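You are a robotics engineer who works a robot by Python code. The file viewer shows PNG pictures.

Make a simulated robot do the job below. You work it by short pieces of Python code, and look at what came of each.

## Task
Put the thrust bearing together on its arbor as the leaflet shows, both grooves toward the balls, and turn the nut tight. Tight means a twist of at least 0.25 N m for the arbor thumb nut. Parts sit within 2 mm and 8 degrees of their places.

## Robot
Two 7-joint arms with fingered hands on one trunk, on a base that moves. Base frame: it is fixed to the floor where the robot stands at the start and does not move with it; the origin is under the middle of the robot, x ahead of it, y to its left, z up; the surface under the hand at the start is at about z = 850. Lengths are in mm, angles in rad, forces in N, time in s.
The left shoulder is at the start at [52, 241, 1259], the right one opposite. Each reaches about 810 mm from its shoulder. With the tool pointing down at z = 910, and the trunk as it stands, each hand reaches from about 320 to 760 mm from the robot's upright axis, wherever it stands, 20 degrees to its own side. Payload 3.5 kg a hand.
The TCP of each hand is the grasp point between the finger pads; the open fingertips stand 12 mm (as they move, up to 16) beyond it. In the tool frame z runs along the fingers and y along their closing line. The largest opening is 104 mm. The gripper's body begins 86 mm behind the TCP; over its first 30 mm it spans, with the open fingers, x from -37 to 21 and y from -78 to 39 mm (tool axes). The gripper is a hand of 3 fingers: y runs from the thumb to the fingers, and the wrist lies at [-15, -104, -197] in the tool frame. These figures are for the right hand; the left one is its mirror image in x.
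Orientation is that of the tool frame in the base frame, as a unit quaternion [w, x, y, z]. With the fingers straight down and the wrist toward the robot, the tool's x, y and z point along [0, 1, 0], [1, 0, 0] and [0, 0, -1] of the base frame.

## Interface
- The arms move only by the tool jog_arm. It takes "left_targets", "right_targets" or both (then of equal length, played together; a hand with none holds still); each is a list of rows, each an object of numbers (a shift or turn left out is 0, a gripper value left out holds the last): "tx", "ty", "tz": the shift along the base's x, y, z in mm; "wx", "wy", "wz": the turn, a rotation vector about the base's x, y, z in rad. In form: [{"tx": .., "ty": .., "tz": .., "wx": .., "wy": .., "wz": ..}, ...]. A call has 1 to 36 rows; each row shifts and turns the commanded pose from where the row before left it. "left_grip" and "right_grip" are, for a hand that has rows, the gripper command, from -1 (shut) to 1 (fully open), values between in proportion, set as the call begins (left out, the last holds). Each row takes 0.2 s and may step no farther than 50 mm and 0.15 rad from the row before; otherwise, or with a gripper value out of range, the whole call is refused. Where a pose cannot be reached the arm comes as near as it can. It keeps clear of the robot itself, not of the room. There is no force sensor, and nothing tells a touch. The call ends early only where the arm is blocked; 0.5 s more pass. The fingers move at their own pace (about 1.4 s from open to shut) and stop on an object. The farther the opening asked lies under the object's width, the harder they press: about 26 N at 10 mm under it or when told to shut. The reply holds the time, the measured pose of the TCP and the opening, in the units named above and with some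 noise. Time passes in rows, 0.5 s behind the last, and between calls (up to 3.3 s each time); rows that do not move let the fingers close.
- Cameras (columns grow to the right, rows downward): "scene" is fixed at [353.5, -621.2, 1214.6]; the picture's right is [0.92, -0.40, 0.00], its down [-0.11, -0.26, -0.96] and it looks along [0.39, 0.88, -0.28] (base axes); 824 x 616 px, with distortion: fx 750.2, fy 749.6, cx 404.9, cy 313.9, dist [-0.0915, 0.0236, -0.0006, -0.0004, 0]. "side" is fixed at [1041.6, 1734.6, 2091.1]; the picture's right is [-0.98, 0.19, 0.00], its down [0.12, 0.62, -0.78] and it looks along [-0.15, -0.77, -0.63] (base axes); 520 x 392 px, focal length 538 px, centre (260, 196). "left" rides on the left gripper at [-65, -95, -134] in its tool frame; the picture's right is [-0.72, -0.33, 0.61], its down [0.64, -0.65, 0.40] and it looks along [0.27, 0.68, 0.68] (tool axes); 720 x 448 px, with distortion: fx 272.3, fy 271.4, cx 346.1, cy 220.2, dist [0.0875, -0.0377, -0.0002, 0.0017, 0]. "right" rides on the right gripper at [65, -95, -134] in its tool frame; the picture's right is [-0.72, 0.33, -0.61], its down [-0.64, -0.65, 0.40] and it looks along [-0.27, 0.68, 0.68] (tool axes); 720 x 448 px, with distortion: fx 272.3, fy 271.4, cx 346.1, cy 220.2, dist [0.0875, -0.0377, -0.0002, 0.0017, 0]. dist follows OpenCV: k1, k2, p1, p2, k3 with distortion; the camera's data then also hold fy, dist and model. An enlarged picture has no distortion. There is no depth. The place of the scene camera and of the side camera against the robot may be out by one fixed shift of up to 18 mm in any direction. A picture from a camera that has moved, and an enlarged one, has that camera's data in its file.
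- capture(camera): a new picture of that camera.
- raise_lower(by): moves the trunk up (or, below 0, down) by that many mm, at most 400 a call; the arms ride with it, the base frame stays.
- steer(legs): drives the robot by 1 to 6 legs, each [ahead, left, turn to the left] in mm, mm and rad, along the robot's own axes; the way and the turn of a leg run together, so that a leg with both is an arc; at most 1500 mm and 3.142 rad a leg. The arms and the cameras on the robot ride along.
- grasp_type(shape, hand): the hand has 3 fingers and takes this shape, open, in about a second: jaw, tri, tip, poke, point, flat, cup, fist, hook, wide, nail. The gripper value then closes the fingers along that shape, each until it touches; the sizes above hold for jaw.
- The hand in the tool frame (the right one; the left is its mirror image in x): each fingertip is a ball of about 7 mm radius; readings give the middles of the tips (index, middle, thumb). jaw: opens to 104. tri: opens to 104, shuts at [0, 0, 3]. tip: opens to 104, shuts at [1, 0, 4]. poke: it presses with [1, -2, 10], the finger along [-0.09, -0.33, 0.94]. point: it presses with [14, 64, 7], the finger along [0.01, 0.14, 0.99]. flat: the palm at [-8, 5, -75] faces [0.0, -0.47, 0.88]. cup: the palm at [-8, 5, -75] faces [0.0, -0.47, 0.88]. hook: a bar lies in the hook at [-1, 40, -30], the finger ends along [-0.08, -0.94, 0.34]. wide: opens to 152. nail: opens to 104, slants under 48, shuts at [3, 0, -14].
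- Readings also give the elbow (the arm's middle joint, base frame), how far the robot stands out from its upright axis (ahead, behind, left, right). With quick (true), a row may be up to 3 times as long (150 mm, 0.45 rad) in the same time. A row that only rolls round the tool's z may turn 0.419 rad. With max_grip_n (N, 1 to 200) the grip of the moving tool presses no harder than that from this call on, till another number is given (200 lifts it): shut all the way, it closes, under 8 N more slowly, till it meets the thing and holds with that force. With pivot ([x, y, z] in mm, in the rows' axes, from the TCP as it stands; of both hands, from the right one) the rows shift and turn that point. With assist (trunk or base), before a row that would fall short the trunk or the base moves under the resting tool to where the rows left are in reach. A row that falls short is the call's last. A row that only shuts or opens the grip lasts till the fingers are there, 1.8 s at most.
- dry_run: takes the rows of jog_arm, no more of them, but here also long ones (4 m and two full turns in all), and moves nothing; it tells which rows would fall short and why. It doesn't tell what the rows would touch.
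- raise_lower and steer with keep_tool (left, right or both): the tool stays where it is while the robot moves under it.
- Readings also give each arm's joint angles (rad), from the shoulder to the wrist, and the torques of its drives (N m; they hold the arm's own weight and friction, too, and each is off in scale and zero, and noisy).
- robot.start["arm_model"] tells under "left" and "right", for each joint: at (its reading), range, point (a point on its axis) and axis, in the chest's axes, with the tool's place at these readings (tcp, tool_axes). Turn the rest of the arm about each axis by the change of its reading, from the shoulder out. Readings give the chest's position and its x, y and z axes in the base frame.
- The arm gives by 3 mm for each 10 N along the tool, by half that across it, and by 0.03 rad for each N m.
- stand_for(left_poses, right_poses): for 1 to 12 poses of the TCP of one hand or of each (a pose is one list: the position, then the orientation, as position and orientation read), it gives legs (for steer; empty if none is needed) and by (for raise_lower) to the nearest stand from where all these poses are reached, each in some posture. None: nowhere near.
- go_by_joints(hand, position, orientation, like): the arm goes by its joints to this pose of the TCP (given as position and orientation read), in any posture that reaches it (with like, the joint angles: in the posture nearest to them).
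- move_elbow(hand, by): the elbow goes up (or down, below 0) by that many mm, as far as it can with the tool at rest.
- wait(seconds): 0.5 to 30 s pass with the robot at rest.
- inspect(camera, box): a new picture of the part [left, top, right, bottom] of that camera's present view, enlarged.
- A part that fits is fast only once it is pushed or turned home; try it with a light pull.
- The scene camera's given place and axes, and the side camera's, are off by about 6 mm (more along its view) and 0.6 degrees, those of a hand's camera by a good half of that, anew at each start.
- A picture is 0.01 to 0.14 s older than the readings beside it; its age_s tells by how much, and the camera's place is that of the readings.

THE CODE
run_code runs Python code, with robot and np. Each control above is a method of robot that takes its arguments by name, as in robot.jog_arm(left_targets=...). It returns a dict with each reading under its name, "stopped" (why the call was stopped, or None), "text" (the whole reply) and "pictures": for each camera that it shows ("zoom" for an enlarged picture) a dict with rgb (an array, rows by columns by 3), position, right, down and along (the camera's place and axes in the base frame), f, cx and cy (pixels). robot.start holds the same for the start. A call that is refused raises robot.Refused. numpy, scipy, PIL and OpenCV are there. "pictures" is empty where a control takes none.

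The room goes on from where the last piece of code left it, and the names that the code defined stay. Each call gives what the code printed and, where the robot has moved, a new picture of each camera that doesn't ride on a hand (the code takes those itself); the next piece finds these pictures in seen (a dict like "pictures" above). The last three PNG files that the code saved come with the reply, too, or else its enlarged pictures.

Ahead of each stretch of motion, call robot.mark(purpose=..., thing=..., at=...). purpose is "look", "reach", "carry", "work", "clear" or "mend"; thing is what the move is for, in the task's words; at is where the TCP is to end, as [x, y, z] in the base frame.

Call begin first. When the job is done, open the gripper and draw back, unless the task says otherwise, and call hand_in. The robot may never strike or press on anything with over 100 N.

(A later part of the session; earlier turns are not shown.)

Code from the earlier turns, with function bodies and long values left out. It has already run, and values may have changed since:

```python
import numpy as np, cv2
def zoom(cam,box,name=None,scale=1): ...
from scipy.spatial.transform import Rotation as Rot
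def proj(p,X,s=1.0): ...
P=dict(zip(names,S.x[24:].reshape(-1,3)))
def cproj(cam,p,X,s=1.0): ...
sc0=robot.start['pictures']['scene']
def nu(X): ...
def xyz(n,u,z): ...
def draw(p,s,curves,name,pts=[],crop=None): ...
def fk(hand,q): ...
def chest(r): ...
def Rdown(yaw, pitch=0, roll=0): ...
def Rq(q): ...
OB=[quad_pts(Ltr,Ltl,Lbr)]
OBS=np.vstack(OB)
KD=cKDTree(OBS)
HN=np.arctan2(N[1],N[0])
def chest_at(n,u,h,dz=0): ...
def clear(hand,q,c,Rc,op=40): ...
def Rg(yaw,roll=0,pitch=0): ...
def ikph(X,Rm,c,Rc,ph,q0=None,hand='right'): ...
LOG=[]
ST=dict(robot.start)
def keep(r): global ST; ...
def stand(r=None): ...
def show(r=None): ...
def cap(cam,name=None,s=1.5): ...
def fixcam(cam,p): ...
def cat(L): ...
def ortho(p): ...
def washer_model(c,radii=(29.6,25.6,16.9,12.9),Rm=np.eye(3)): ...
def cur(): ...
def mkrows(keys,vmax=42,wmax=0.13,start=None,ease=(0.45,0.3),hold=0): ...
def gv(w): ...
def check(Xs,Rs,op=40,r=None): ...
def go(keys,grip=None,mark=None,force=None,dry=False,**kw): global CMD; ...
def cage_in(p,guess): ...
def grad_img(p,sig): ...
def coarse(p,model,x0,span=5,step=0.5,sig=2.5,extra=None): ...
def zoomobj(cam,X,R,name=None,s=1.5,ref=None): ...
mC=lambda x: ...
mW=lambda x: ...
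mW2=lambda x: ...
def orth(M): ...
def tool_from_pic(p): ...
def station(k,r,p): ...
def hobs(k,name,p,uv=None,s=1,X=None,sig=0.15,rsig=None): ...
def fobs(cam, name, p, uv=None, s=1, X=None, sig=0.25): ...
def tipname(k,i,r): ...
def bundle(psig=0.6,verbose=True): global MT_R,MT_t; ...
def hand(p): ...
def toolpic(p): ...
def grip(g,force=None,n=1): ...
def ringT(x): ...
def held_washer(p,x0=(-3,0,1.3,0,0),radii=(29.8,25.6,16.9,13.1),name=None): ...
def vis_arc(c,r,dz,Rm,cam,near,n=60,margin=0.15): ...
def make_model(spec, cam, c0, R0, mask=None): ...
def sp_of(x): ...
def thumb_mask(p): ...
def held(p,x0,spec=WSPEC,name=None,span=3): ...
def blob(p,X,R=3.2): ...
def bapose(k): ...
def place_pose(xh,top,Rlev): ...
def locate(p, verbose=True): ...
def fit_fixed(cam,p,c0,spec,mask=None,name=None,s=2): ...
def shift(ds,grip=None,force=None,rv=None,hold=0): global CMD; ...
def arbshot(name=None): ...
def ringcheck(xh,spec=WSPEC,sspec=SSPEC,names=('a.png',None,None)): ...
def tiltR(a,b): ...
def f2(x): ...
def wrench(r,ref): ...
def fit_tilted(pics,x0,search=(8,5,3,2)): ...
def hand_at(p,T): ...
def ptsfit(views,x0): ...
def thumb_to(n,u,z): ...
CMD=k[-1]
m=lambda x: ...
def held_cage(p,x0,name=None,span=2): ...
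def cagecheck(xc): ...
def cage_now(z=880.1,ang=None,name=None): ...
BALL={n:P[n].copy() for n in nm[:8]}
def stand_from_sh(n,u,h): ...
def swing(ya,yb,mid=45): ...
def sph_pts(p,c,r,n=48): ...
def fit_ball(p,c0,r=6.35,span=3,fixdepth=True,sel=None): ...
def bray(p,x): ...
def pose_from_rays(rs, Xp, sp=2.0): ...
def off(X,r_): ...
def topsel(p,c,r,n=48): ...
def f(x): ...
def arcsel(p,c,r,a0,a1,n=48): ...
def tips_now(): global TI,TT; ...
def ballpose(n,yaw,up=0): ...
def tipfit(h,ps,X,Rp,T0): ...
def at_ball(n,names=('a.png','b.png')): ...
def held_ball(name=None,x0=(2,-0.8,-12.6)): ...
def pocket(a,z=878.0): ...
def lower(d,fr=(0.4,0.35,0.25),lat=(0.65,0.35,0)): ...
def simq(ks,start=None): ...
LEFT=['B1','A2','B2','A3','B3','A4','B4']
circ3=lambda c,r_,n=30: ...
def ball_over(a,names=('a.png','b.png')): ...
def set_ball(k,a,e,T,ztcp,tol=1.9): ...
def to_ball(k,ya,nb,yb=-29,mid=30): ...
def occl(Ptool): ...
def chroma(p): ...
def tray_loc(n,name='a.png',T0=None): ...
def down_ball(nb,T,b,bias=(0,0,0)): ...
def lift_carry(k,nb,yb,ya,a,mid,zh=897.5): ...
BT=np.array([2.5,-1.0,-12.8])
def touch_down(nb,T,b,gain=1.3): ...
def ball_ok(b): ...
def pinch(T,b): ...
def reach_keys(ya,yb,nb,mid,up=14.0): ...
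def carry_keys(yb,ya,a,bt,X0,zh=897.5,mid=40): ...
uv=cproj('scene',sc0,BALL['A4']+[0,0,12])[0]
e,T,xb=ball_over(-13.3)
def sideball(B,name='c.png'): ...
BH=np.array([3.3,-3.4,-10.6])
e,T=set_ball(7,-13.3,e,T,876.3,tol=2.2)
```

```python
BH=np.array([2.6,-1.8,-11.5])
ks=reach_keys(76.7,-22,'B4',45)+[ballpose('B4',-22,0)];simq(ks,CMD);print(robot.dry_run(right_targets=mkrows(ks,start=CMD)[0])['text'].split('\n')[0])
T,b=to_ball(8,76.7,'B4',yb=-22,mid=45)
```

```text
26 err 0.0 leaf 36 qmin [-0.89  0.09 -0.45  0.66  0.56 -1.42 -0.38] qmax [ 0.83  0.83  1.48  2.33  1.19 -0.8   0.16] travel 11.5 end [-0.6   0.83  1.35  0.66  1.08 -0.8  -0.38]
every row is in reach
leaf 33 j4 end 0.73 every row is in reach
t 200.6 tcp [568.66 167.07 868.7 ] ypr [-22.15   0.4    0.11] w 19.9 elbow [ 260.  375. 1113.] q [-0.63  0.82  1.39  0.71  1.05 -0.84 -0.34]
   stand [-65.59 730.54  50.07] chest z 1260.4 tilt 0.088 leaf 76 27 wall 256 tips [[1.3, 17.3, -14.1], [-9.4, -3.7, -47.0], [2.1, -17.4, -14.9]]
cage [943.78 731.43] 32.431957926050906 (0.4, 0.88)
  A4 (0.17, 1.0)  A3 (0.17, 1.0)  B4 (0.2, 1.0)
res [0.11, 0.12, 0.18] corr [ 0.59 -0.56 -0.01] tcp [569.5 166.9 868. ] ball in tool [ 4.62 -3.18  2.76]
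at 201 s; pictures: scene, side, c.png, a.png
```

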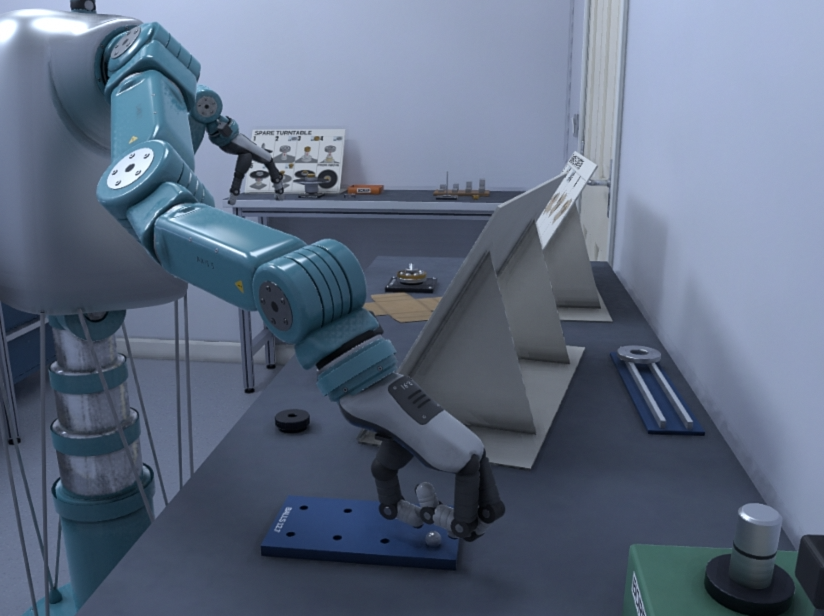

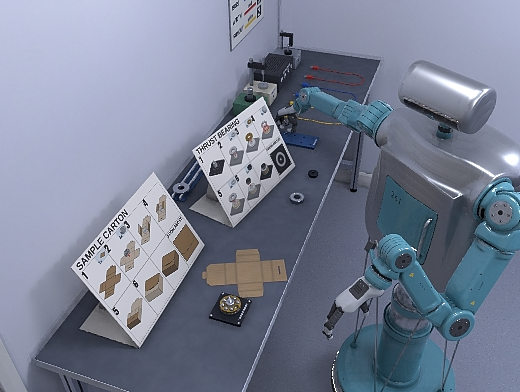

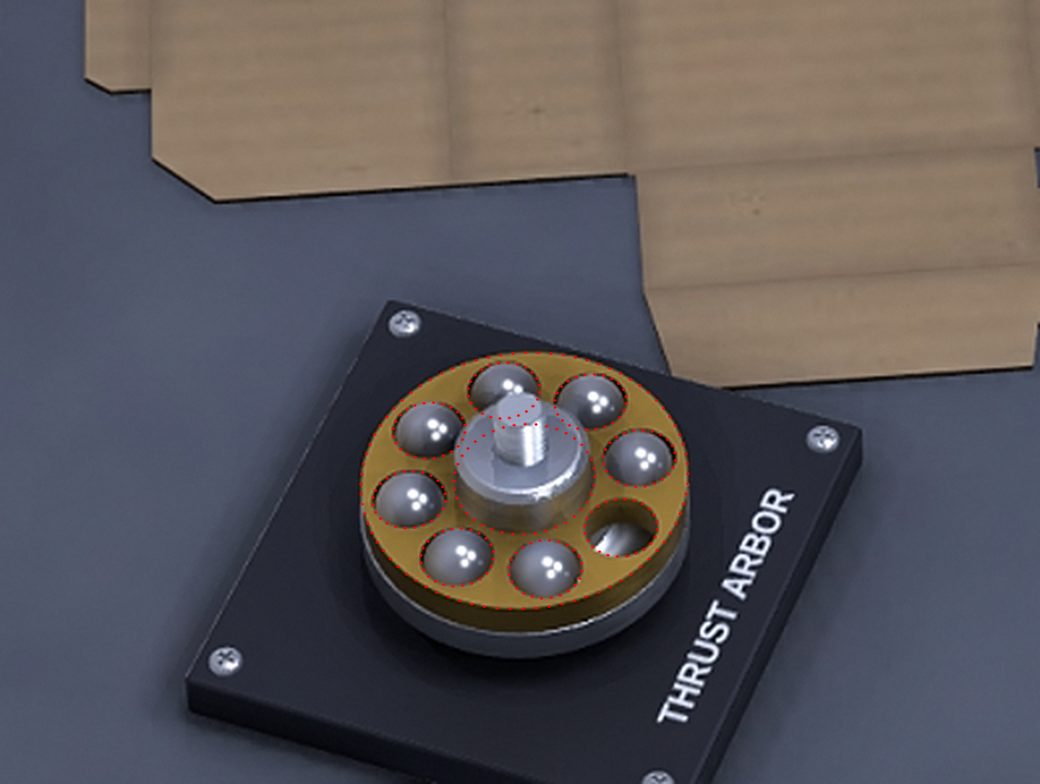

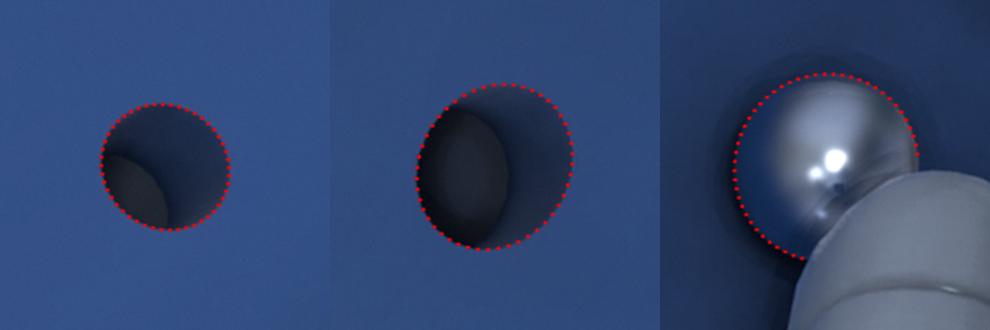

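```python
CXY=np.array([943.78,731.43]);CA=32.43
T,b=down_ball('B4',T,b,(0,0,0.4))
X0=CMD[0]+[0,0,14];ks=[(X0,CMD[1])]+carry_keys(-22,77.4,167.4,BH,X0,mid=45);simq(ks,CMD);print(robot.dry_run(right_targets=mkrows(ks,start=CMD)[0])['text'].split('\n')[0])
```

```text
d [  0.33   3.08 -15.85]
t 201.8 tcp [569.91 172.   854.3 ] ypr [-22.15   0.07   0.09] w 20.0 elbow [ 265.  379. 1110.] q [-0.59  0.82  1.36  0.69  1.04 -0.81 -0.35]
   stand [-65.59 730.54  50.07] chest z 1260.4 tilt 0.088 leaf 69 27 wall 255 tips [[2.9, 16.9, -14.2], [-9.4, -3.7, -47.0], [2.1, -17.4, -14.9]]
dtau [-0.52 -0.93 -1.31 -0.05 -0.25 -0.59  0.05]
  A4 (0.17, 1.0)  A3 (0.17, 1.0)  B4 (0.22, 1.0)
res [0.13, 0.09, 0.12] corr [ 0.66 -1.33 -0.54] tcp [570.73 171.9  853.06] ball in tool [ -0.48  -2.48 -12.19]
26 err 0.0 leaf 31 qmin [-0.88  0.09 -0.39  0.69  0.43 -1.49 -0.36] qmax [ 0.76  0.81  1.48  2.33  1.18 -0.81  0.08] travel 11.0 end [ 0.75  0.12 -0.39  1.26  0.43 -1.2  -0.15]
every row is in reach
at 202 s; pictures: scene, side, a.png
```

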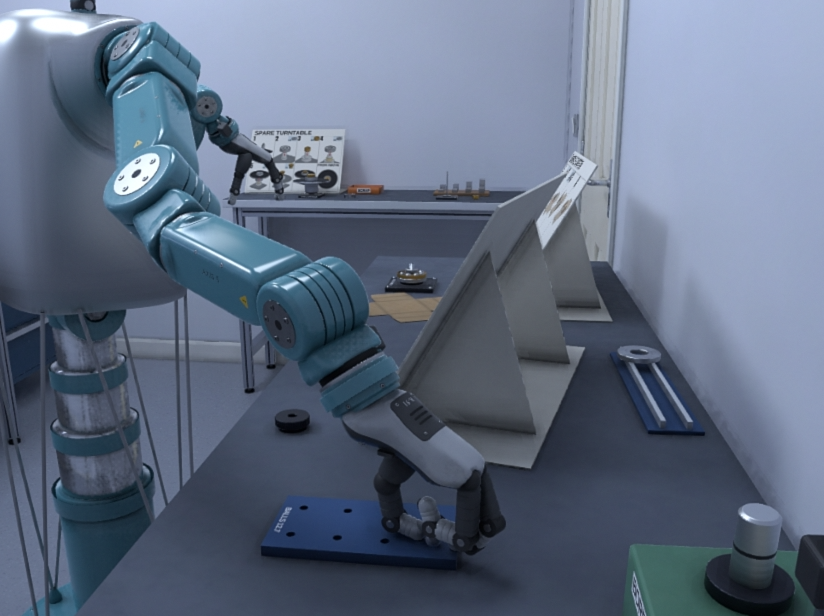

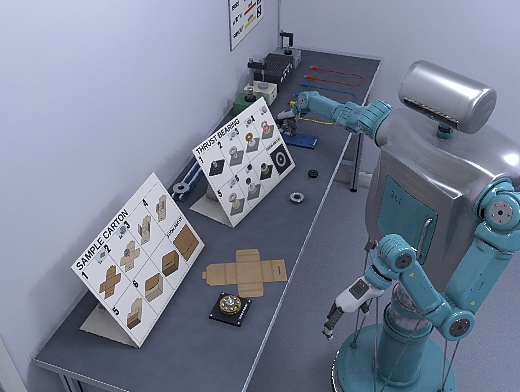

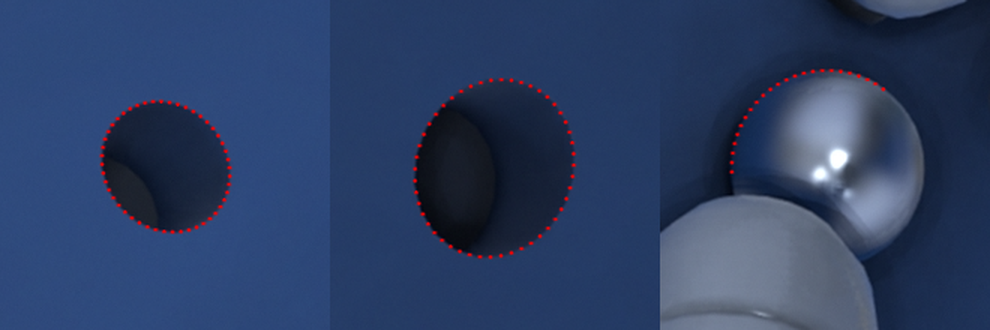

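```python
d=T[1]@(b-BT);d[2]=0;ref=ST
r=shift([d*0.5+[0,0,1.5],d*0.5,[0,0,-1.7]]);print(r['right_joint torques'],ref['right_joint torques'])
T,b=tray_loc('B4')
```

```text
t 202.6 tcp [566.17 170.47 853.8 ] ypr [-22.15   0.07   0.09] w 19.2 elbow [ 260.  377. 1106.] q [-0.6   0.81  1.36  0.69  1.05 -0.81 -0.36]
   stand [-65.59 730.54  50.07] chest z 1260.4 tilt 0.088 leaf 73 27 wall 259 tips [[2.9, 16.9, -14.2], [-9.4, -3.7, -47.0], [2.1, -17.4, -14.9]]
[-3.37, 9.09, 2.84, 2.57, 0.25, 0.2, -0.04] [-4.2, 9.1, 3.24, 2.99, 0.12, 0.25, 0.03]
  A4 (0.16, 1.0)  A3 (0.19, 1.0)  B4 (0.18, 1.0)
res [0.08, 0.06, 0.1] corr [ 0.1  -0.68 -0.14] tcp [567.01 169.78 853.24] ball in tool [  2.9    0.18 -12.02]
at 203 s; pictures: scene, side, a.png
```

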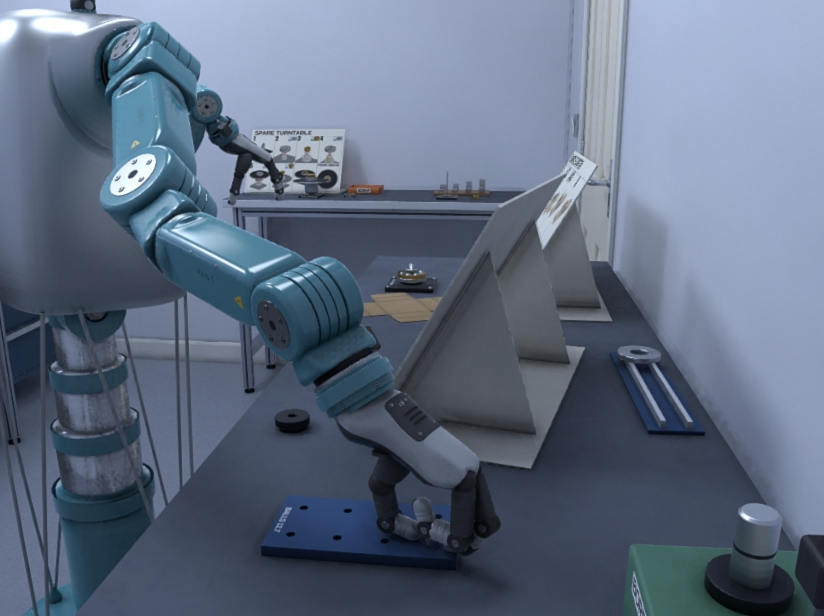

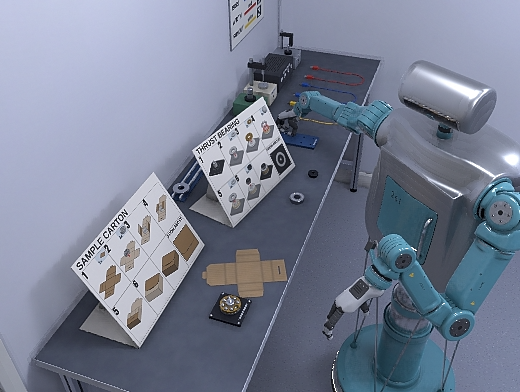

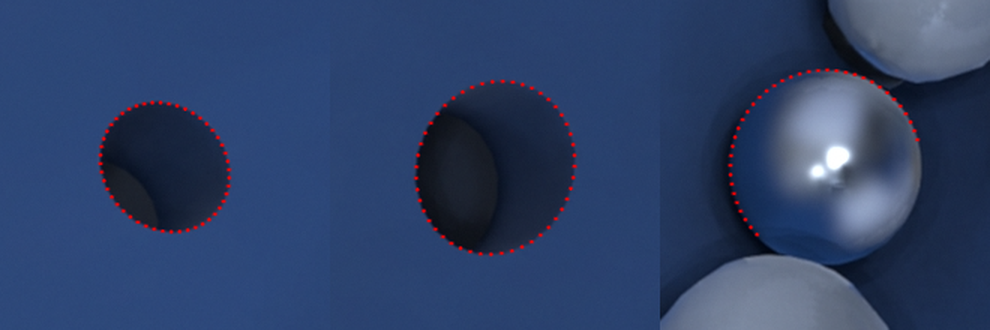

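```python
r=shift([T[1]@np.array([0,0.6,0])*[1,1,0]+[0,0,-0.9]],grip=-1,force=5,hold=3)
xb,qq=held_ball('a.png',x0=(2.6,-1.0,-12.6));print(xb,qq)
if 7<r['right_grip_width']<11.5 and np.linalg.norm(xb-[2.6,-1.0,-12.6])<1.8:
    X0=CMD[0]+[0,0,14];rows,Xs,Rs=mkrows(carry_keys(-22,77.4,167.4,BH,X0,897.0,45),start=(X0,CMD[1]),vmax=44)
    robot.mark(purpose='carry',thing='ball 8 into the cage',at=[float(v) for v in pocket(167.4,887)-Rg(77.4)@BH])
    keep(robot.jog_arm(right_targets=[{'tz':6.0},{'tz':8.0}]+rows));CMD=(Xs[-1],Rs[-1]);show();LEFT.remove('B4')
    e,T,xb=ball_over(167.4);sideball(T[0]+T[1]@xb)
```

```text
t 203.8 tcp [566.75 169.3  852.5 ] ypr [-22.15   0.07   0.09] w 10.5 elbow [ 262.  378. 1111.] q [-0.59  0.82  1.37  0.67  1.06 -0.81 -0.38]
   stand [-65.59 730.54  50.07] chest z 1260.4 tilt 0.088 leaf 74 27 wall 257 tips [[4.0, 9.5, -15.5], [-7.7, -4.7, -49.4], [3.0, -12.8, -16.1]]
[  3.56  -0.99 -12.54] (0.52, 0.79)
t 209.7 tcp [ 420.53 1116.84  886.1 ] ypr [77.22  0.36 -0.06] w 7.2 elbow [ 330.  746. 1050.] q [ 0.8   0.23 -0.56  1.25  0.54 -1.14 -0.03]
   stand [-65.59 730.54  50.07] chest z 1261.1 tilt 0.088 leaf 177 24 wall 421 tips [[4.0, 8.6, -14.1], [-7.6, -2.6, -57.2], [3.0, -13.2, -15.2]]
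screws 4 corr [ 1.22 -0.26 -0.01] [-0.02  0.01 -0.05] res 54.38
in tool [  4.82  -0.88 -12.1 ] (0.47, 0.58) ball-pocket n,u,z [  1.06  -0.44 898.24] in tool axes [-1.13 -0.19] tcp z 886.2
at 210 s; pictures: scene, side, a.png, b.png, c.png
```

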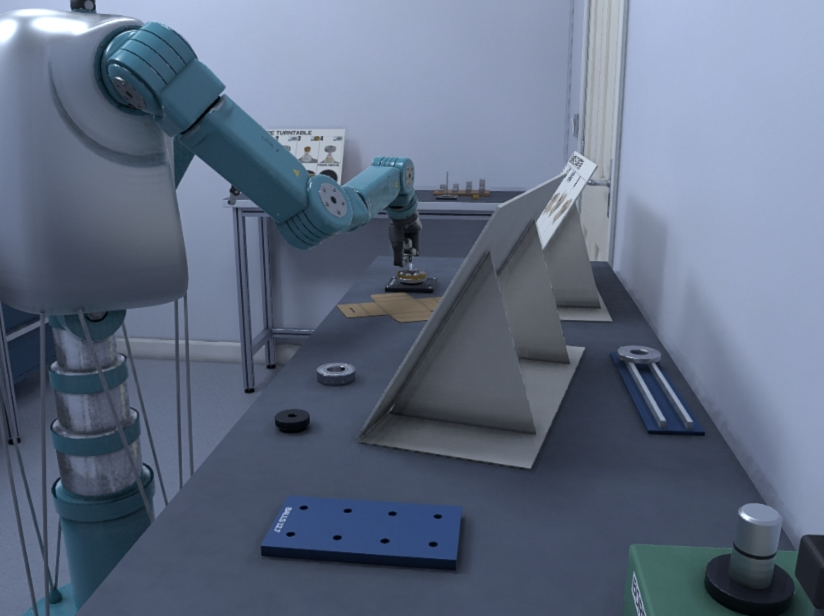

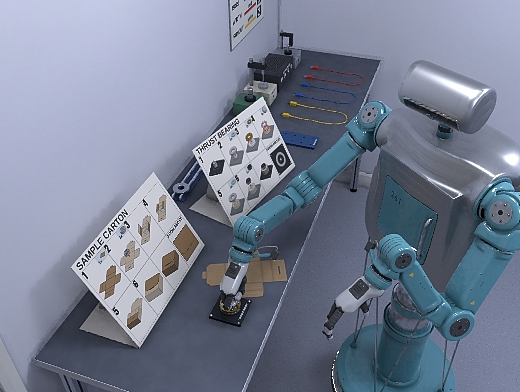

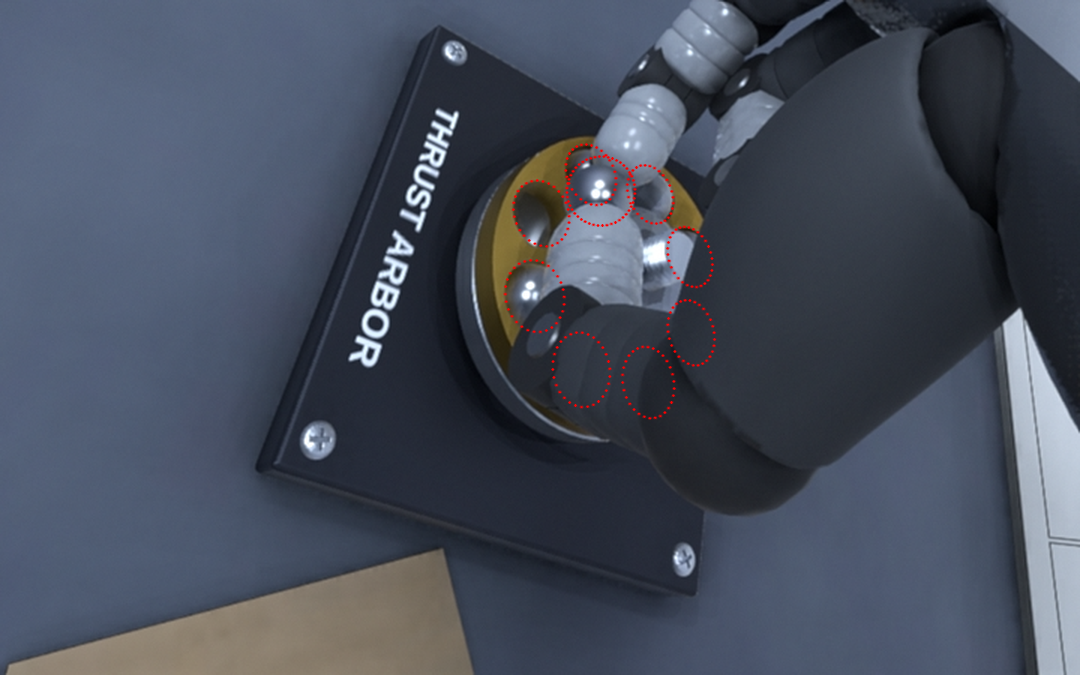

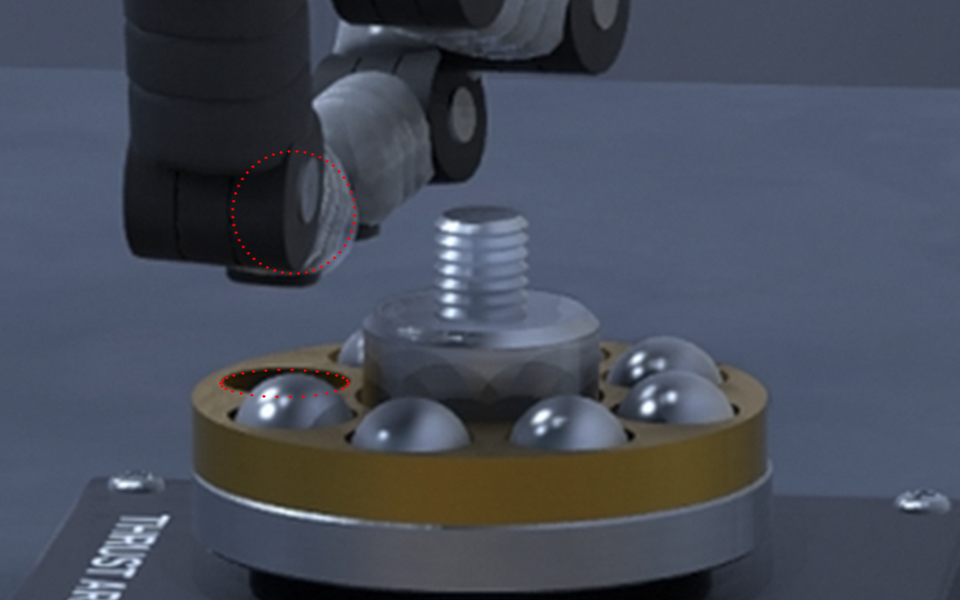

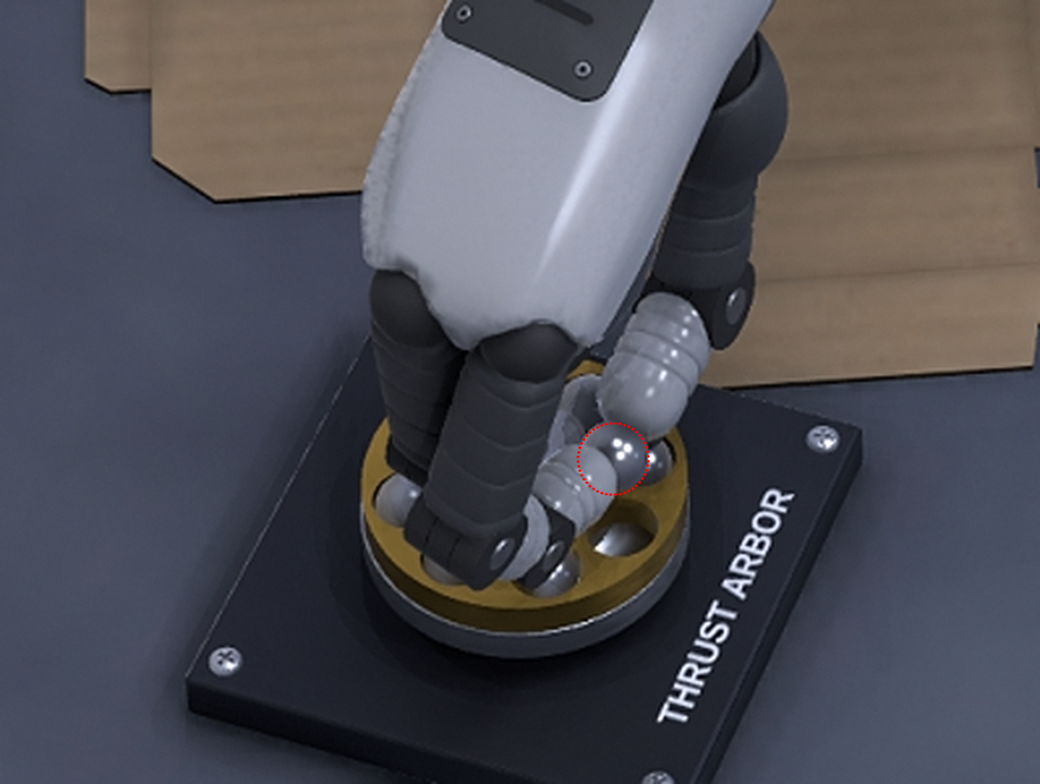

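```python
BH=np.array([4.8,-1.2,-11.8])
e,T=set_ball(8,167.4,e,T,876.8,tol=2.4)
zoom('side',[200,273,260,323],'a.png',1.8);
```

```text
t 210.6 tcp [ 420.59 1115.36  878.6 ] ypr [77.22  0.36 -0.06] w 7.2 elbow [ 326.  746. 1048.] q [ 0.79  0.22 -0.56  1.24  0.54 -1.12 -0.04]
   stand [-65.59 730.54  50.07] chest z 1261.1 tilt 0.088 leaf 175 24 wall 422 tips [[4.0, 8.6, -14.1], [-7.8, -4.4, -55.2], [3.0, -13.2, -15.2]]
dtau [-0.04  0.72 -0.26  0.5   0.24 -0.04 -0.01]
screws 3 corr [ 2.8  -1.36  0.72] [-0.04 -0.   -0.01] res 1.73
in tool [  3.88  -2.72 -11.33] (0.45, 0.67) ball-pocket n,u,z [  0.92  -2.01 889.26] in tool axes [-1.35 -1.75] tcp z 877.9
t 211.8 tcp [ 420.7  1115.19  878.6 ] ypr [77.22  0.23  0.04] w 19.7 elbow [ 326.  746. 1048.] q [ 0.79  0.22 -0.56  1.24  0.54 -1.12 -0.04]
   stand [-65.59 730.54  50.07] chest z 1261.1 tilt 0.088 leaf 175 24 wall 421 tips [[2.8, 16.9, -14.1], [-8.0, -3.6, -48.4], [2.8, -18.3, -15.2]]
at 212 s; pictures: scene, side, b.png, c.png, a.png
```

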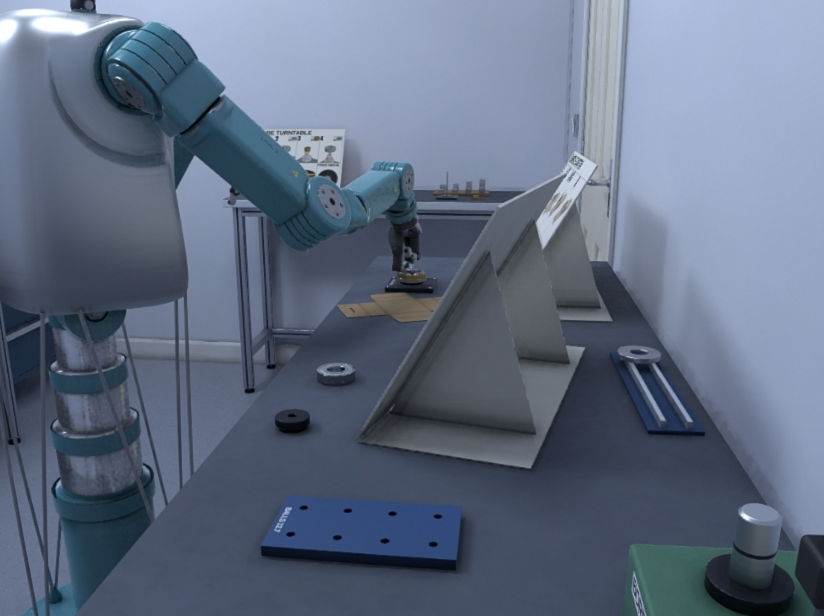

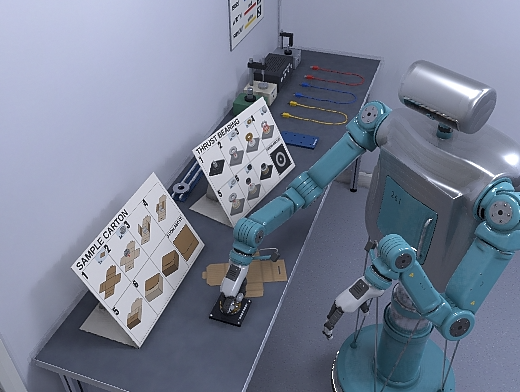

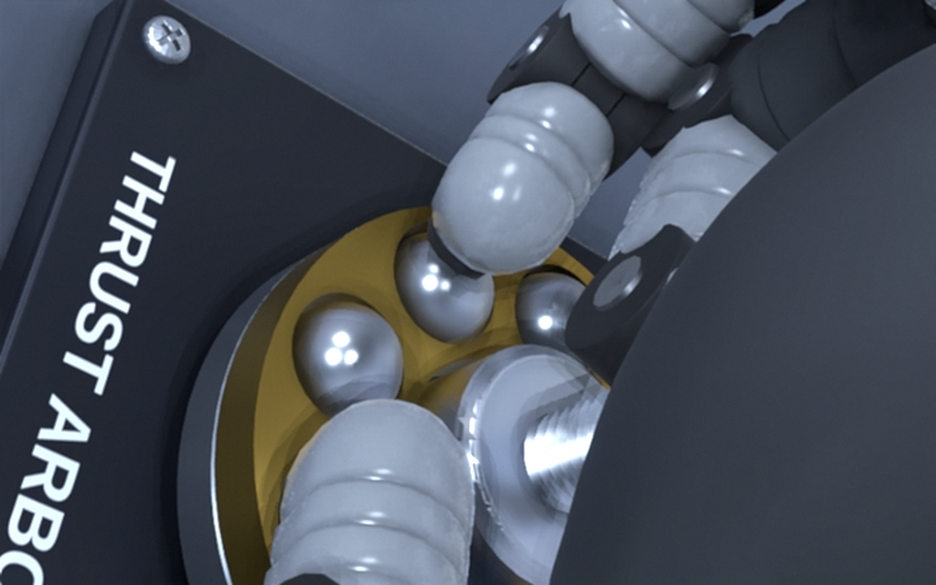

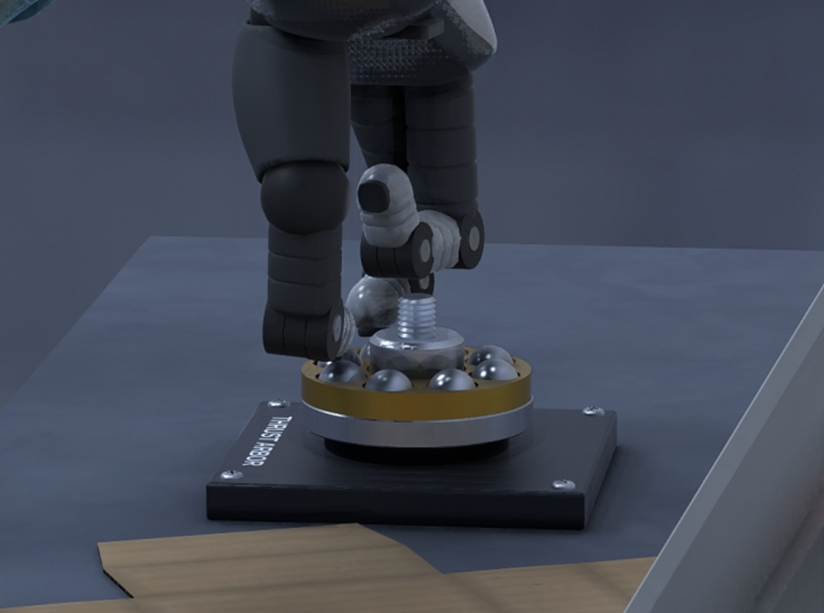

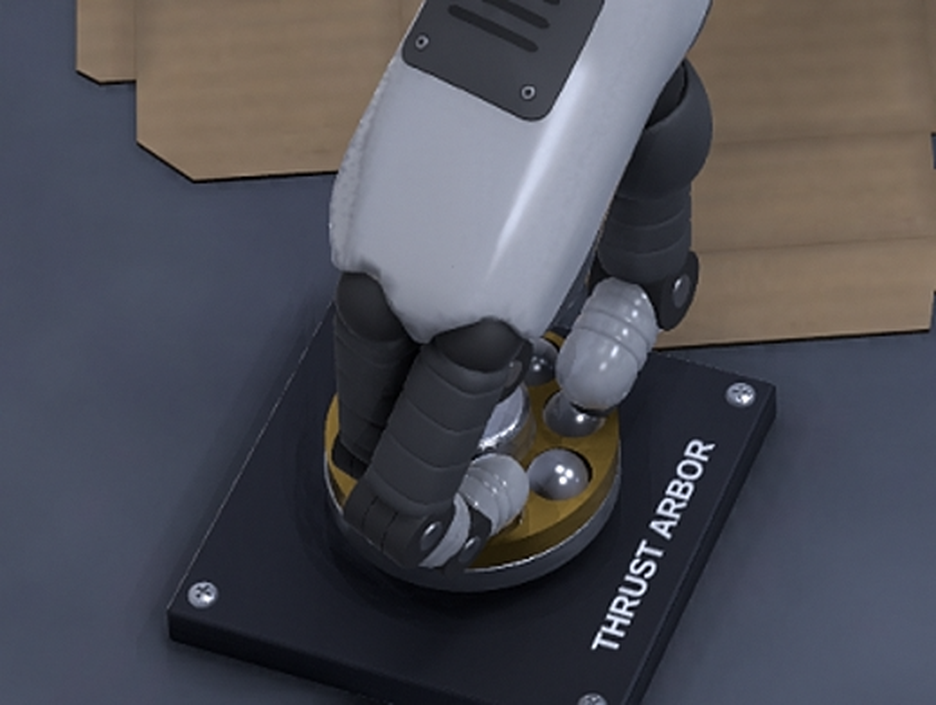

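```python
for i,L in enumerate(LOG):
    if L['t']<72:
        c,Rc=chest(L);q=np.array(L['right_joint angles']);a,b_,z=clear('right',q,c,Rc)
        e=Rot.from_matrix(Rq(L['right_orientation'])@Rdown(HN).T).as_euler('ZYX',degrees=True)
        print(i,L['t'],nu(L['right_position']).round(),e.round(),q,'elb',nu(L['right_elbow']).round(),stand(L).round(),'leaf',round(a.min()),a.argmin(),'wall',round(b_.min()),'w',L['right_grip_width'])
zoom('scene',[590,320,730,445],'a.png',1.3);zoom('side',[150,150,230,225],'b.png',2);
```

```text
0 4.0 [ 648.  -89. 1160.] [31.  0.  0.] [ 2.49  1.24 -2.27  1.77  1.53 -1.05  0.52] elb [ 390. -372. 1334.] [ 0.  2. 31.] leaf 140 24 wall 176 w 103.6
1 7.3 [ 778.  522. 1159.] [50.  0. -0.] [ 2.49  1.24 -2.27  1.77  1.52 -1.05  0.52] elb [ 627.  168. 1336.] [137. 394.  50.] leaf 112 26 wall 57 w 103.8
2 8.6 [ 811.  488. 1018.] [48. -0.  0.] [ 2.03  1.37 -2.14  1.73  1.3  -0.77  0.52] elb [ 629.  157. 1272.] [137. 394.  50.] leaf 44 27 wall 22 w 77.7
3 10.0 [814. 484. 907.] [32.  0. -0.] [ 1.71  1.24 -2.15  1.68  0.79 -0.68  1.26] elb [ 643.  195. 1245.] [137. 394.  50.] leaf 49 19 wall 11 w 78.5
4 11.3 [814. 489. 873.] [32. -0.  0.] [ 1.6   1.18 -2.14  1.59  0.73 -0.61  1.34] elb [ 649.  211. 1235.] [137. 394.  50.] leaf 46 14 wall 10 w 78.5
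5 12.9 [815. 489. 873.] [32. -0.  0.] [ 1.6   1.18 -2.13  1.59  0.73 -0.61  1.34] elb [ 649.  211. 1235.] [137. 394.  50.] leaf 46 14 wall 10 w 52.8
6 16.7 [ 630.  772. 1165.] [52.  0.  0.] [ 2.07  0.48 -1.86  1.45  1.41 -1.13  1.01] elb [ 611.  401. 1366.] [137. 394.  50.] leaf 86 24 wall 205 w 51.7
7 19.0 [ 433. 1116. 1165.] [51.  0.  0.] [ 2.07  0.48 -1.86  1.45  1.41 -1.14  1.01] elb [ 410.  745. 1363.] [-61. 740.  49.] leaf 283 24 wall 400 w 51.7
8 21.3 [ 433. 1112.  913.] [51.  0. -2.] [ 1.64  0.4  -2.06  1.4   0.88 -0.84  1.4 ] elb [ 415.  783. 1238.] [-61. 740.  49.] leaf 160 24 wall 402 w 51.7
9 22.5 [ 430. 1116.  902.] [51.  0. -2.] [ 1.61  0.38 -2.06  1.37  0.87 -0.83  1.4 ] elb [ 411.  784. 1230.] [-61. 740.  49.] leaf 160 24 wall 408 w 43.0
10 23.4 [ 427. 1120.  905.] [51.  0. -2.] [ 1.61  0.37 -2.05  1.36  0.87 -0.83  1.4 ] elb [ 410.  785. 1232.] [-61. 740.  49.] leaf 163 24 wall 411 w 41.9
11 25.0 [ 430. 1119.  901.] [51.  1. -2.] [ 1.6   0.37 -2.05  1.35  0.87 -0.83  1.4 ] elb [ 406.  788. 1230.] [-61. 740.  49.] leaf 157 24 wall 405 w 81.5
12 27.7 [ 448. 1164.  905.] [51.  1. -2.] [ 1.56  0.23 -2.01  1.04  1.04 -0.76  1.18] elb [ 380.  821. 1218.] [-61. 740.  49.] leaf 143 24 wall 387 w 84.7
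13 29.6 [ 472. 1173.  902.] [51.  1. -2.] [ 1.51  0.18 -1.97  0.83  1.15 -0.71  0.98] elb [ 369.  829. 1205.] [-61. 740.  49.] leaf 119 24 wall 361 w 80.5
14 32.1 [ 580.  928. 1158.] [52. -0. -0.] [ 2.11  1.1  -1.87  1.63  1.47 -1.09  0.52] elb [ 443.  567. 1325.] [-61. 740.  49.] leaf 154 24 wall 255 w 79.4
15 34.7 [ 778.  600. 1158.] [53. -0.  0.] [ 2.11  1.09 -1.87  1.62  1.47 -1.09  0.52] elb [ 648.  239. 1325.] [142. 404.  50.] leaf 100 26 wall 57 w 79.4
16 36.9 [813. 575. 897.] [33.  0.  0.] [ 1.57  1.   -2.01  1.49  0.84 -0.71  1.27] elb [ 656.  276. 1231.] [141. 404.  50.] leaf 33 19 wall 12 w 79.4
17 37.9 [816. 576. 874.] [33. -0. -0.] [ 1.51  0.97 -2.    1.43  0.81 -0.66  1.3 ] elb [ 656.  283. 1220.] [141. 404.  50.] leaf 31 14 wall 10 w 79.4
18 40.3 [814. 578. 874.] [33. -0. -0.] [ 1.51  0.96 -2.    1.43  0.8  -0.67  1.3 ] elb [ 656.  284. 1218.] [141. 404.  50.] leaf 30 14 wall 11 w 51.4
19 41.4 [814. 580. 893.] [33. -0. -0.] [ 1.55  0.99 -1.99  1.47  0.84 -0.7   1.26] elb [ 658.  281. 1225.] [141. 404.  50.] leaf 34 15 wall 10 w 51.4
20 44.9 [ 638.  778. 1159.] [53.  1. -2.] [ 2.07  0.49 -1.89  1.47  1.39 -1.12  0.98] elb [ 612.  411. 1366.] [141. 404.  50.] leaf 84 24 wall 199 w 50.9
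21 47.9 [ 433. 1106. 1159.] [53.  1. -2.] [ 2.07  0.49 -1.89  1.47  1.39 -1.11  0.98] elb [ 410.  741. 1366.] [-65. 730.  50.] leaf 284 24 wall 404 w 51.8
22 50.4 [ 438. 1117.  904.] [53.  1. -2.] [ 1.6   0.38 -2.05  1.29  0.94 -0.77  1.28] elb [ 402.  782. 1232.] [-66. 731.  50.] leaf 155 24 wall 400 w 50.7
23 51.2 [ 436. 1114.  898.] [53.  1. -1.] [ 1.59  0.39 -2.05  1.3   0.92 -0.76  1.3 ] elb [ 405.  778. 1230.] [-66. 731.  50.] leaf 153 24 wall 401 w 50.7
24 51.7 [ 435. 1116.  900.] [53.  1. -1.] [ 1.59  0.38 -2.05  1.29  0.92 -0.76  1.3 ] elb [ 401.  781. 1229.] [-66. 731.  50.] leaf 154 24 wall 402 w 50.7
25 53.4 [ 435. 1116.  884.] [53.  1. -1.] [ 1.55  0.37 -2.05  1.26  0.89 -0.74  1.31] elb [ 403.  782. 1220.] [-66. 731.  50.] leaf 148 24 wall 403 w 50.8
26 54.5 [ 435. 1116.  881.] [54.  1. -1.] [ 1.54  0.37 -2.05  1.25  0.89 -0.74  1.31] elb [ 403.  782. 1218.] [-66. 731.  50.] leaf 147 24 wall 402 w 76.6
27 60.0 [450. 216. 917.] [ 5.  0. -0.] [ 1.11  2.23 -2.47  1.35  0.86  0.54  1.08] elb [ 242.  337. 1334.] [-66. 731.  50.] leaf 126 24 wall 371 w 75.5
28 60.9 [450. 217. 917.] [ 5.  0. -0.] [ 1.11  2.23 -2.46  1.35  0.86  0.53  1.07] elb [ 240.  335. 1331.] [-66. 731.  50.] leaf 127 24 wall 371 w 92.1
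29 64.7 [446. 215. 889.] [ 5.  0. -0.] [ 1.27  2.21 -2.56  1.27  0.8   0.52  1.08] elb [ 236.  329. 1303.] [-66. 731.  50.] leaf 131 24 wall 373 w 28.2
30 66.0 [450. 216. 872.] [ 5.  0. -0.] [ 1.42  2.26 -2.56  1.24  0.57  0.46  1.21] elb [ 222.  324. 1280.] [-66. 731.  50.] leaf 128 23 wall 370 w 20.7
31 66.9 [447. 218. 873.] [ 5. -0. -0.] [ 1.43  2.27 -2.56  1.24  0.57  0.46  1.2 ] elb [ 218.  323. 1279.] [-66. 731.  50.] leaf 129 23 wall 373 w 23.3
32 67.4 [448. 215. 873.] [ 5. -0. -0.] [ 1.42  2.27 -2.56  1.24  0.57  0.46  1.2 ] elb [ 220.  324. 1281.] [-66. 730.  50.] leaf 131 23 wall 374 w 21.9
at 212 s; pictures: a.png, b.png
```

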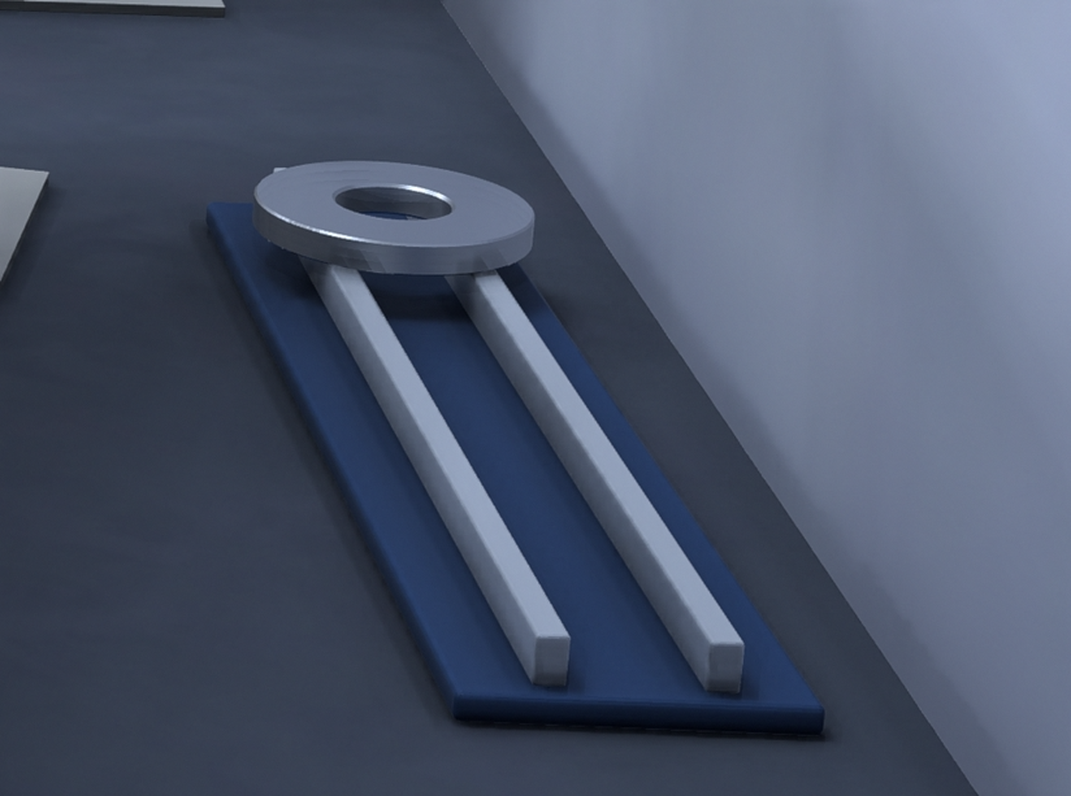

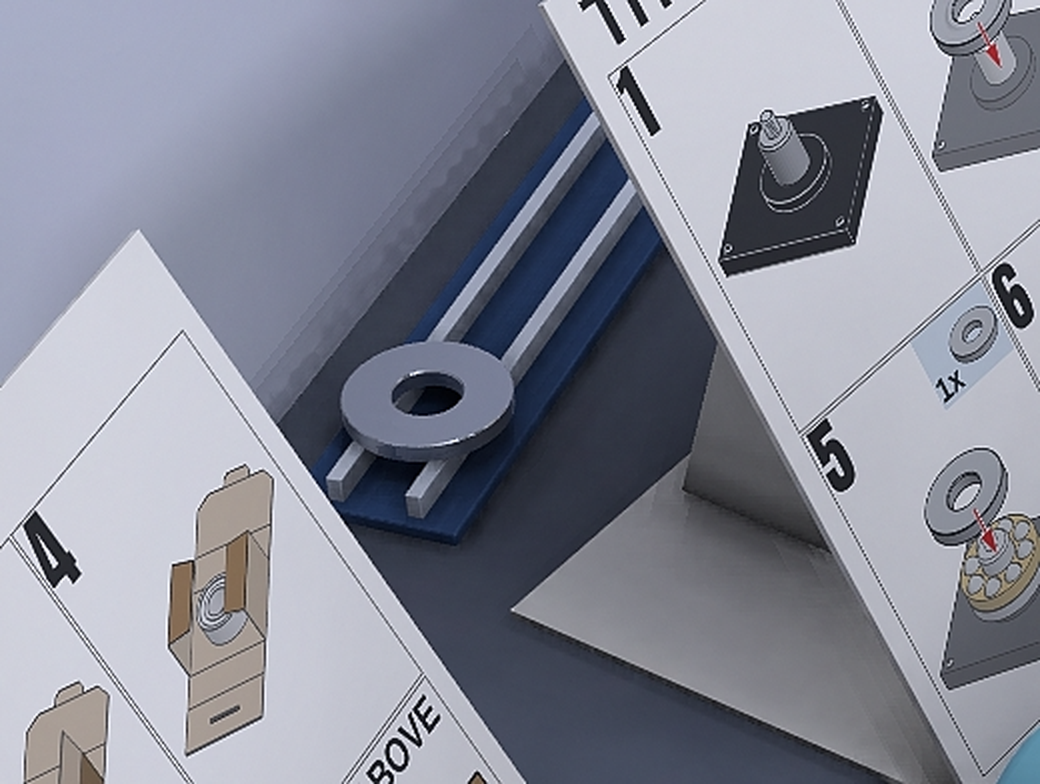

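```python
print(nu(Rg(35,10)@[0,0,-100]))
print({k:v for k,v in ST.items() if 'stand' in k or 'out' in k})
res=[]
XW=P['W2']+[0,0,0.5]
for dz in (0,60):
  for (n,u,h) in [(150,300,70),(150,360,70),(150,420,70),(150,300,90),(150,360,90),(150,400,50),(150,460,50),(150,520,50),(150,500,30)]:
    c,Rc=chest_at(n,u,np.radians(h),dz)
    for roll in (0,4):
      for ph in (100,115,130):
        q,e,d=ikph(XW,Rg(35,roll),c,Rc,ph,q0=np.array([1.5,0.9,-2.0,1.4,0.8,-0.7,1.3]));a,b_,z=clear('right',q,c,Rc)
        if e<1: res.append((a.min(),dz,n,u,h,roll,ph,a.argmin(),round(a[:20].min()),round(b_.min()),round(d),q.round(2),nu(c+Rc@fk('right',q)[2][3]).round()))
for roll in (0,4):
    for r_ in sorted([x for x in res if x[5]==roll],key=lambda x:-x[8])[:14]: print(round(r_[0]),*r_[1:])
```

```text
[  9.96 -14.22  98.48]
{"right joints allow a turn about the tool's z of": [1.745, -0.873], 'stands out': [662.0, 240.0, 323.0, 364.0]}
0 0 150 360 70 0 100 27 23 14 473 [ 1.07  1.2  -1.41  1.45  0.72 -0.84  1.26] [ 688.  343. 1186.]
0 0 150 360 70 0 115 27 22 14 473 [ 1.51  1.17 -2.02  1.45  0.78 -0.71  1.45] [ 693.  364. 1225.]
0 0 150 420 70 0 100 27 22 14 442 [ 0.62  1.34 -0.97  1.62  0.66 -0.83  1.25] [ 685.  344. 1188.]
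0 0 150 420 70 0 115 27 22 14 442 [ 1.48  1.36 -2.    1.62  0.68 -0.71  1.47] [ 695.  367. 1231.]
0 0 150 300 90 0 100 27 22 14 461 [-0.43  1.34  0.12  1.51  0.7  -0.83  1.25] [ 685.  344. 1187.]
0 0 150 300 90 0 115 27 22 14 461 [-0.51  1.51  0.    1.51  0.74 -0.71  1.45] [ 692.  366. 1227.]
0 0 150 420 70 0 130 27 21 14 442 [ 1.91  1.26 -2.57  1.62  0.66 -0.61  1.67] [ 697.  392. 1261.]
0 0 150 300 90 0 130 27 21 14 461 [ 1.99  1.57 -2.57  1.51  0.75 -0.66  1.53] [ 692.  376. 1241.]
0 0 150 360 90 0 115 27 21 14 433 [ 1.81  1.79 -2.33  1.67  0.65 -0.69  1.45] [ 689.  369. 1232.]
0 0 150 360 70 0 130 27 20 14 473 [ 1.81  1.07 -2.49  1.45  0.81 -0.59  1.66] [ 690.  392. 1259.]
0 0 150 360 90 0 130 27 20 14 433 [ 0.81  1.72 -1.54  1.67  0.59 -0.57  1.73] [ 693.  402. 1271.]
0 60 150 420 70 0 115 27 20 14 470 [ 1.06  1.26 -1.67  1.46  0.55 -0.64  1.54] [ 689.  383. 1249.]
0 60 150 420 70 0 130 27 20 14 470 [ 1.52  1.19 -2.3   1.46  0.51 -0.55  1.82] [ 693.  414. 1281.]
0 0 150 300 70 0 100 27 19 14 509 [ 1.24  1.01 -1.56  1.22  0.81 -0.82  1.22] [ 677.  344. 1183.]
9 0 150 360 70 4 115 27 31 13 473 [ 1.49  1.2  -2.    1.45  0.79 -0.64  1.46] [ 694.  354. 1224.]
9 0 150 360 70 4 100 27 30 13 473 [ 1.01  1.22 -1.35  1.45  0.75 -0.76  1.26] [ 688.  334. 1185.]
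9 0 150 420 70 4 115 27 30 13 443 [ 1.43  1.39 -1.95  1.61  0.69 -0.63  1.47] [ 694.  358. 1230.]
9 0 150 420 70 4 130 27 30 13 443 [ 1.91  1.3  -2.57  1.61  0.64 -0.54  1.69] [ 697.  382. 1259.]
9 0 150 300 90 4 100 27 30 13 462 [ 2.    1.61 -2.57  1.51  0.75 -0.59  1.52] [ 693.  364. 1237.]
9 0 150 300 90 4 115 27 30 13 462 [ 2.    1.61 -2.57  1.51  0.75 -0.59  1.52] [ 693.  364. 1237.]
9 0 150 420 70 4 100 27 29 13 443 [ 0.49  1.35 -0.84  1.61  0.7  -0.75  1.24] [ 684.  335. 1187.]
9 0 150 360 90 4 115 27 29 13 435 [ 1.81  1.82 -2.33  1.65  0.67 -0.61  1.45] [ 688.  360. 1231.]
9 0 150 360 70 4 130 27 28 13 473 [ 1.81  1.1  -2.49  1.45  0.79 -0.51  1.69] [ 692.  382. 1258.]
9 0 150 300 90 4 130 27 28 13 462 [-0.43  1.66 -0.27  1.51  0.72 -0.5   1.71] [ 692.  386. 1262.]
9 0 150 360 90 4 130 27 28 13 435 [ 0.97  1.74 -1.7   1.65  0.57 -0.49  1.76] [ 693.  393. 1269.]
9 60 150 420 70 4 115 27 28 13 472 [ 0.99  1.28 -1.6   1.45  0.56 -0.56  1.54] [ 688.  374. 1248.]
9 60 150 420 70 4 130 27 28 13 472 [ 1.49  1.22 -2.28  1.45  0.47 -0.47  1.86] [ 694.  404. 1280.]
9 0 150 300 70 4 100 27 27 13 508 [ 1.21  1.04 -1.53  1.23  0.84 -0.75  1.22] [ 679.  334. 1182.]
at 212 s; pictures: none, as the robot has not moved
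```

```python
for yaw,roll in ((35,0),(35,4),(35,8),(40,0),(45,0),(25,0),(25,4),(15,0),(0,0)):
    C_=XW+Rg(yaw,roll)@np.array([65,-95,-134]);dd,ii=KD.query(C_);print(yaw,roll,nu(C_).round(),round(dd),nu(OBS[ii]).round(),ii)
print([len(o) for o in OB]);print([ (nu(o.min(0)),nu(o[o[:,2].argmax()])) for o in OB[1:3]])
T=locate(arbshot());C_=T[0]+T[1]@MT_t;print(MT_t)
for cam,nm_,hw in (('scene','a.png',52),('side','b.png',30)):
    ref_=cap(cam);uv=cproj(cam,ref_,C_)[0];pz=fixcam(cam,zoom(cam,[int(uv[0]-hw),int(uv[1]-hw*.75),int(uv[0]+hw),int(uv[1]+hw*.75)]));s=1.3 if cam=='scene' else 2
    draw(pz,s,[proj(pz,sph_pts(pz,C_,26)[0],s)],nm_,pts=[proj(pz,C_[None],s)[0]])
pz=fixcam('scene',zoom('scene',[380,140,700,480]));draw(pz,1.4,[proj(pz,OB[1][::3],1.4),proj(pz,OB[2][::3],1.4)],'c.png')
```

```text
35 0 [ 698.  664. 1008.] 26 [ 675.  675. 1001.] 3317
35 4 [ 703.  657. 1012.] 35 [ 675.  675. 1001.] 3317
35 8 [ 709.  649. 1015.] 45 [ 675.  675. 1001.] 3317
40 0 [ 698.  654. 1008.] 32 [ 675.  675. 1001.] 3317
45 0 [ 700.  644. 1008.] 40 [ 675.  675. 1001.] 3317
25 0 [ 699.  684. 1008.] 27 [ 675.  675. 1001.] 3317
25 4 [ 703.  676. 1012.] 30 [ 675.  675. 1001.] 3317
15 0 [ 704.  704. 1008.] 41 [ 675.  675. 1001.] 3317
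0 0 [ 718.  731. 1008.] 66 [ 662.  744. 1041.] 2462
[2601, 496, 496, 2601, 1440]
[(array([548.  , 349.66, 853.  ]), array([ 602.21,  430.5 , 1055.31])), (array([606.19, 598.12, 853.  ]), array([ 659.93,  678.71, 1054.51]))]
screws 3 corr [ 2.76 -1.53  0.72] [-0.04 -0.01 -0.01] res 1.34
[  62.78  -93.24 -134.29]
at 212 s; pictures: a.png, b.png, c.png
```

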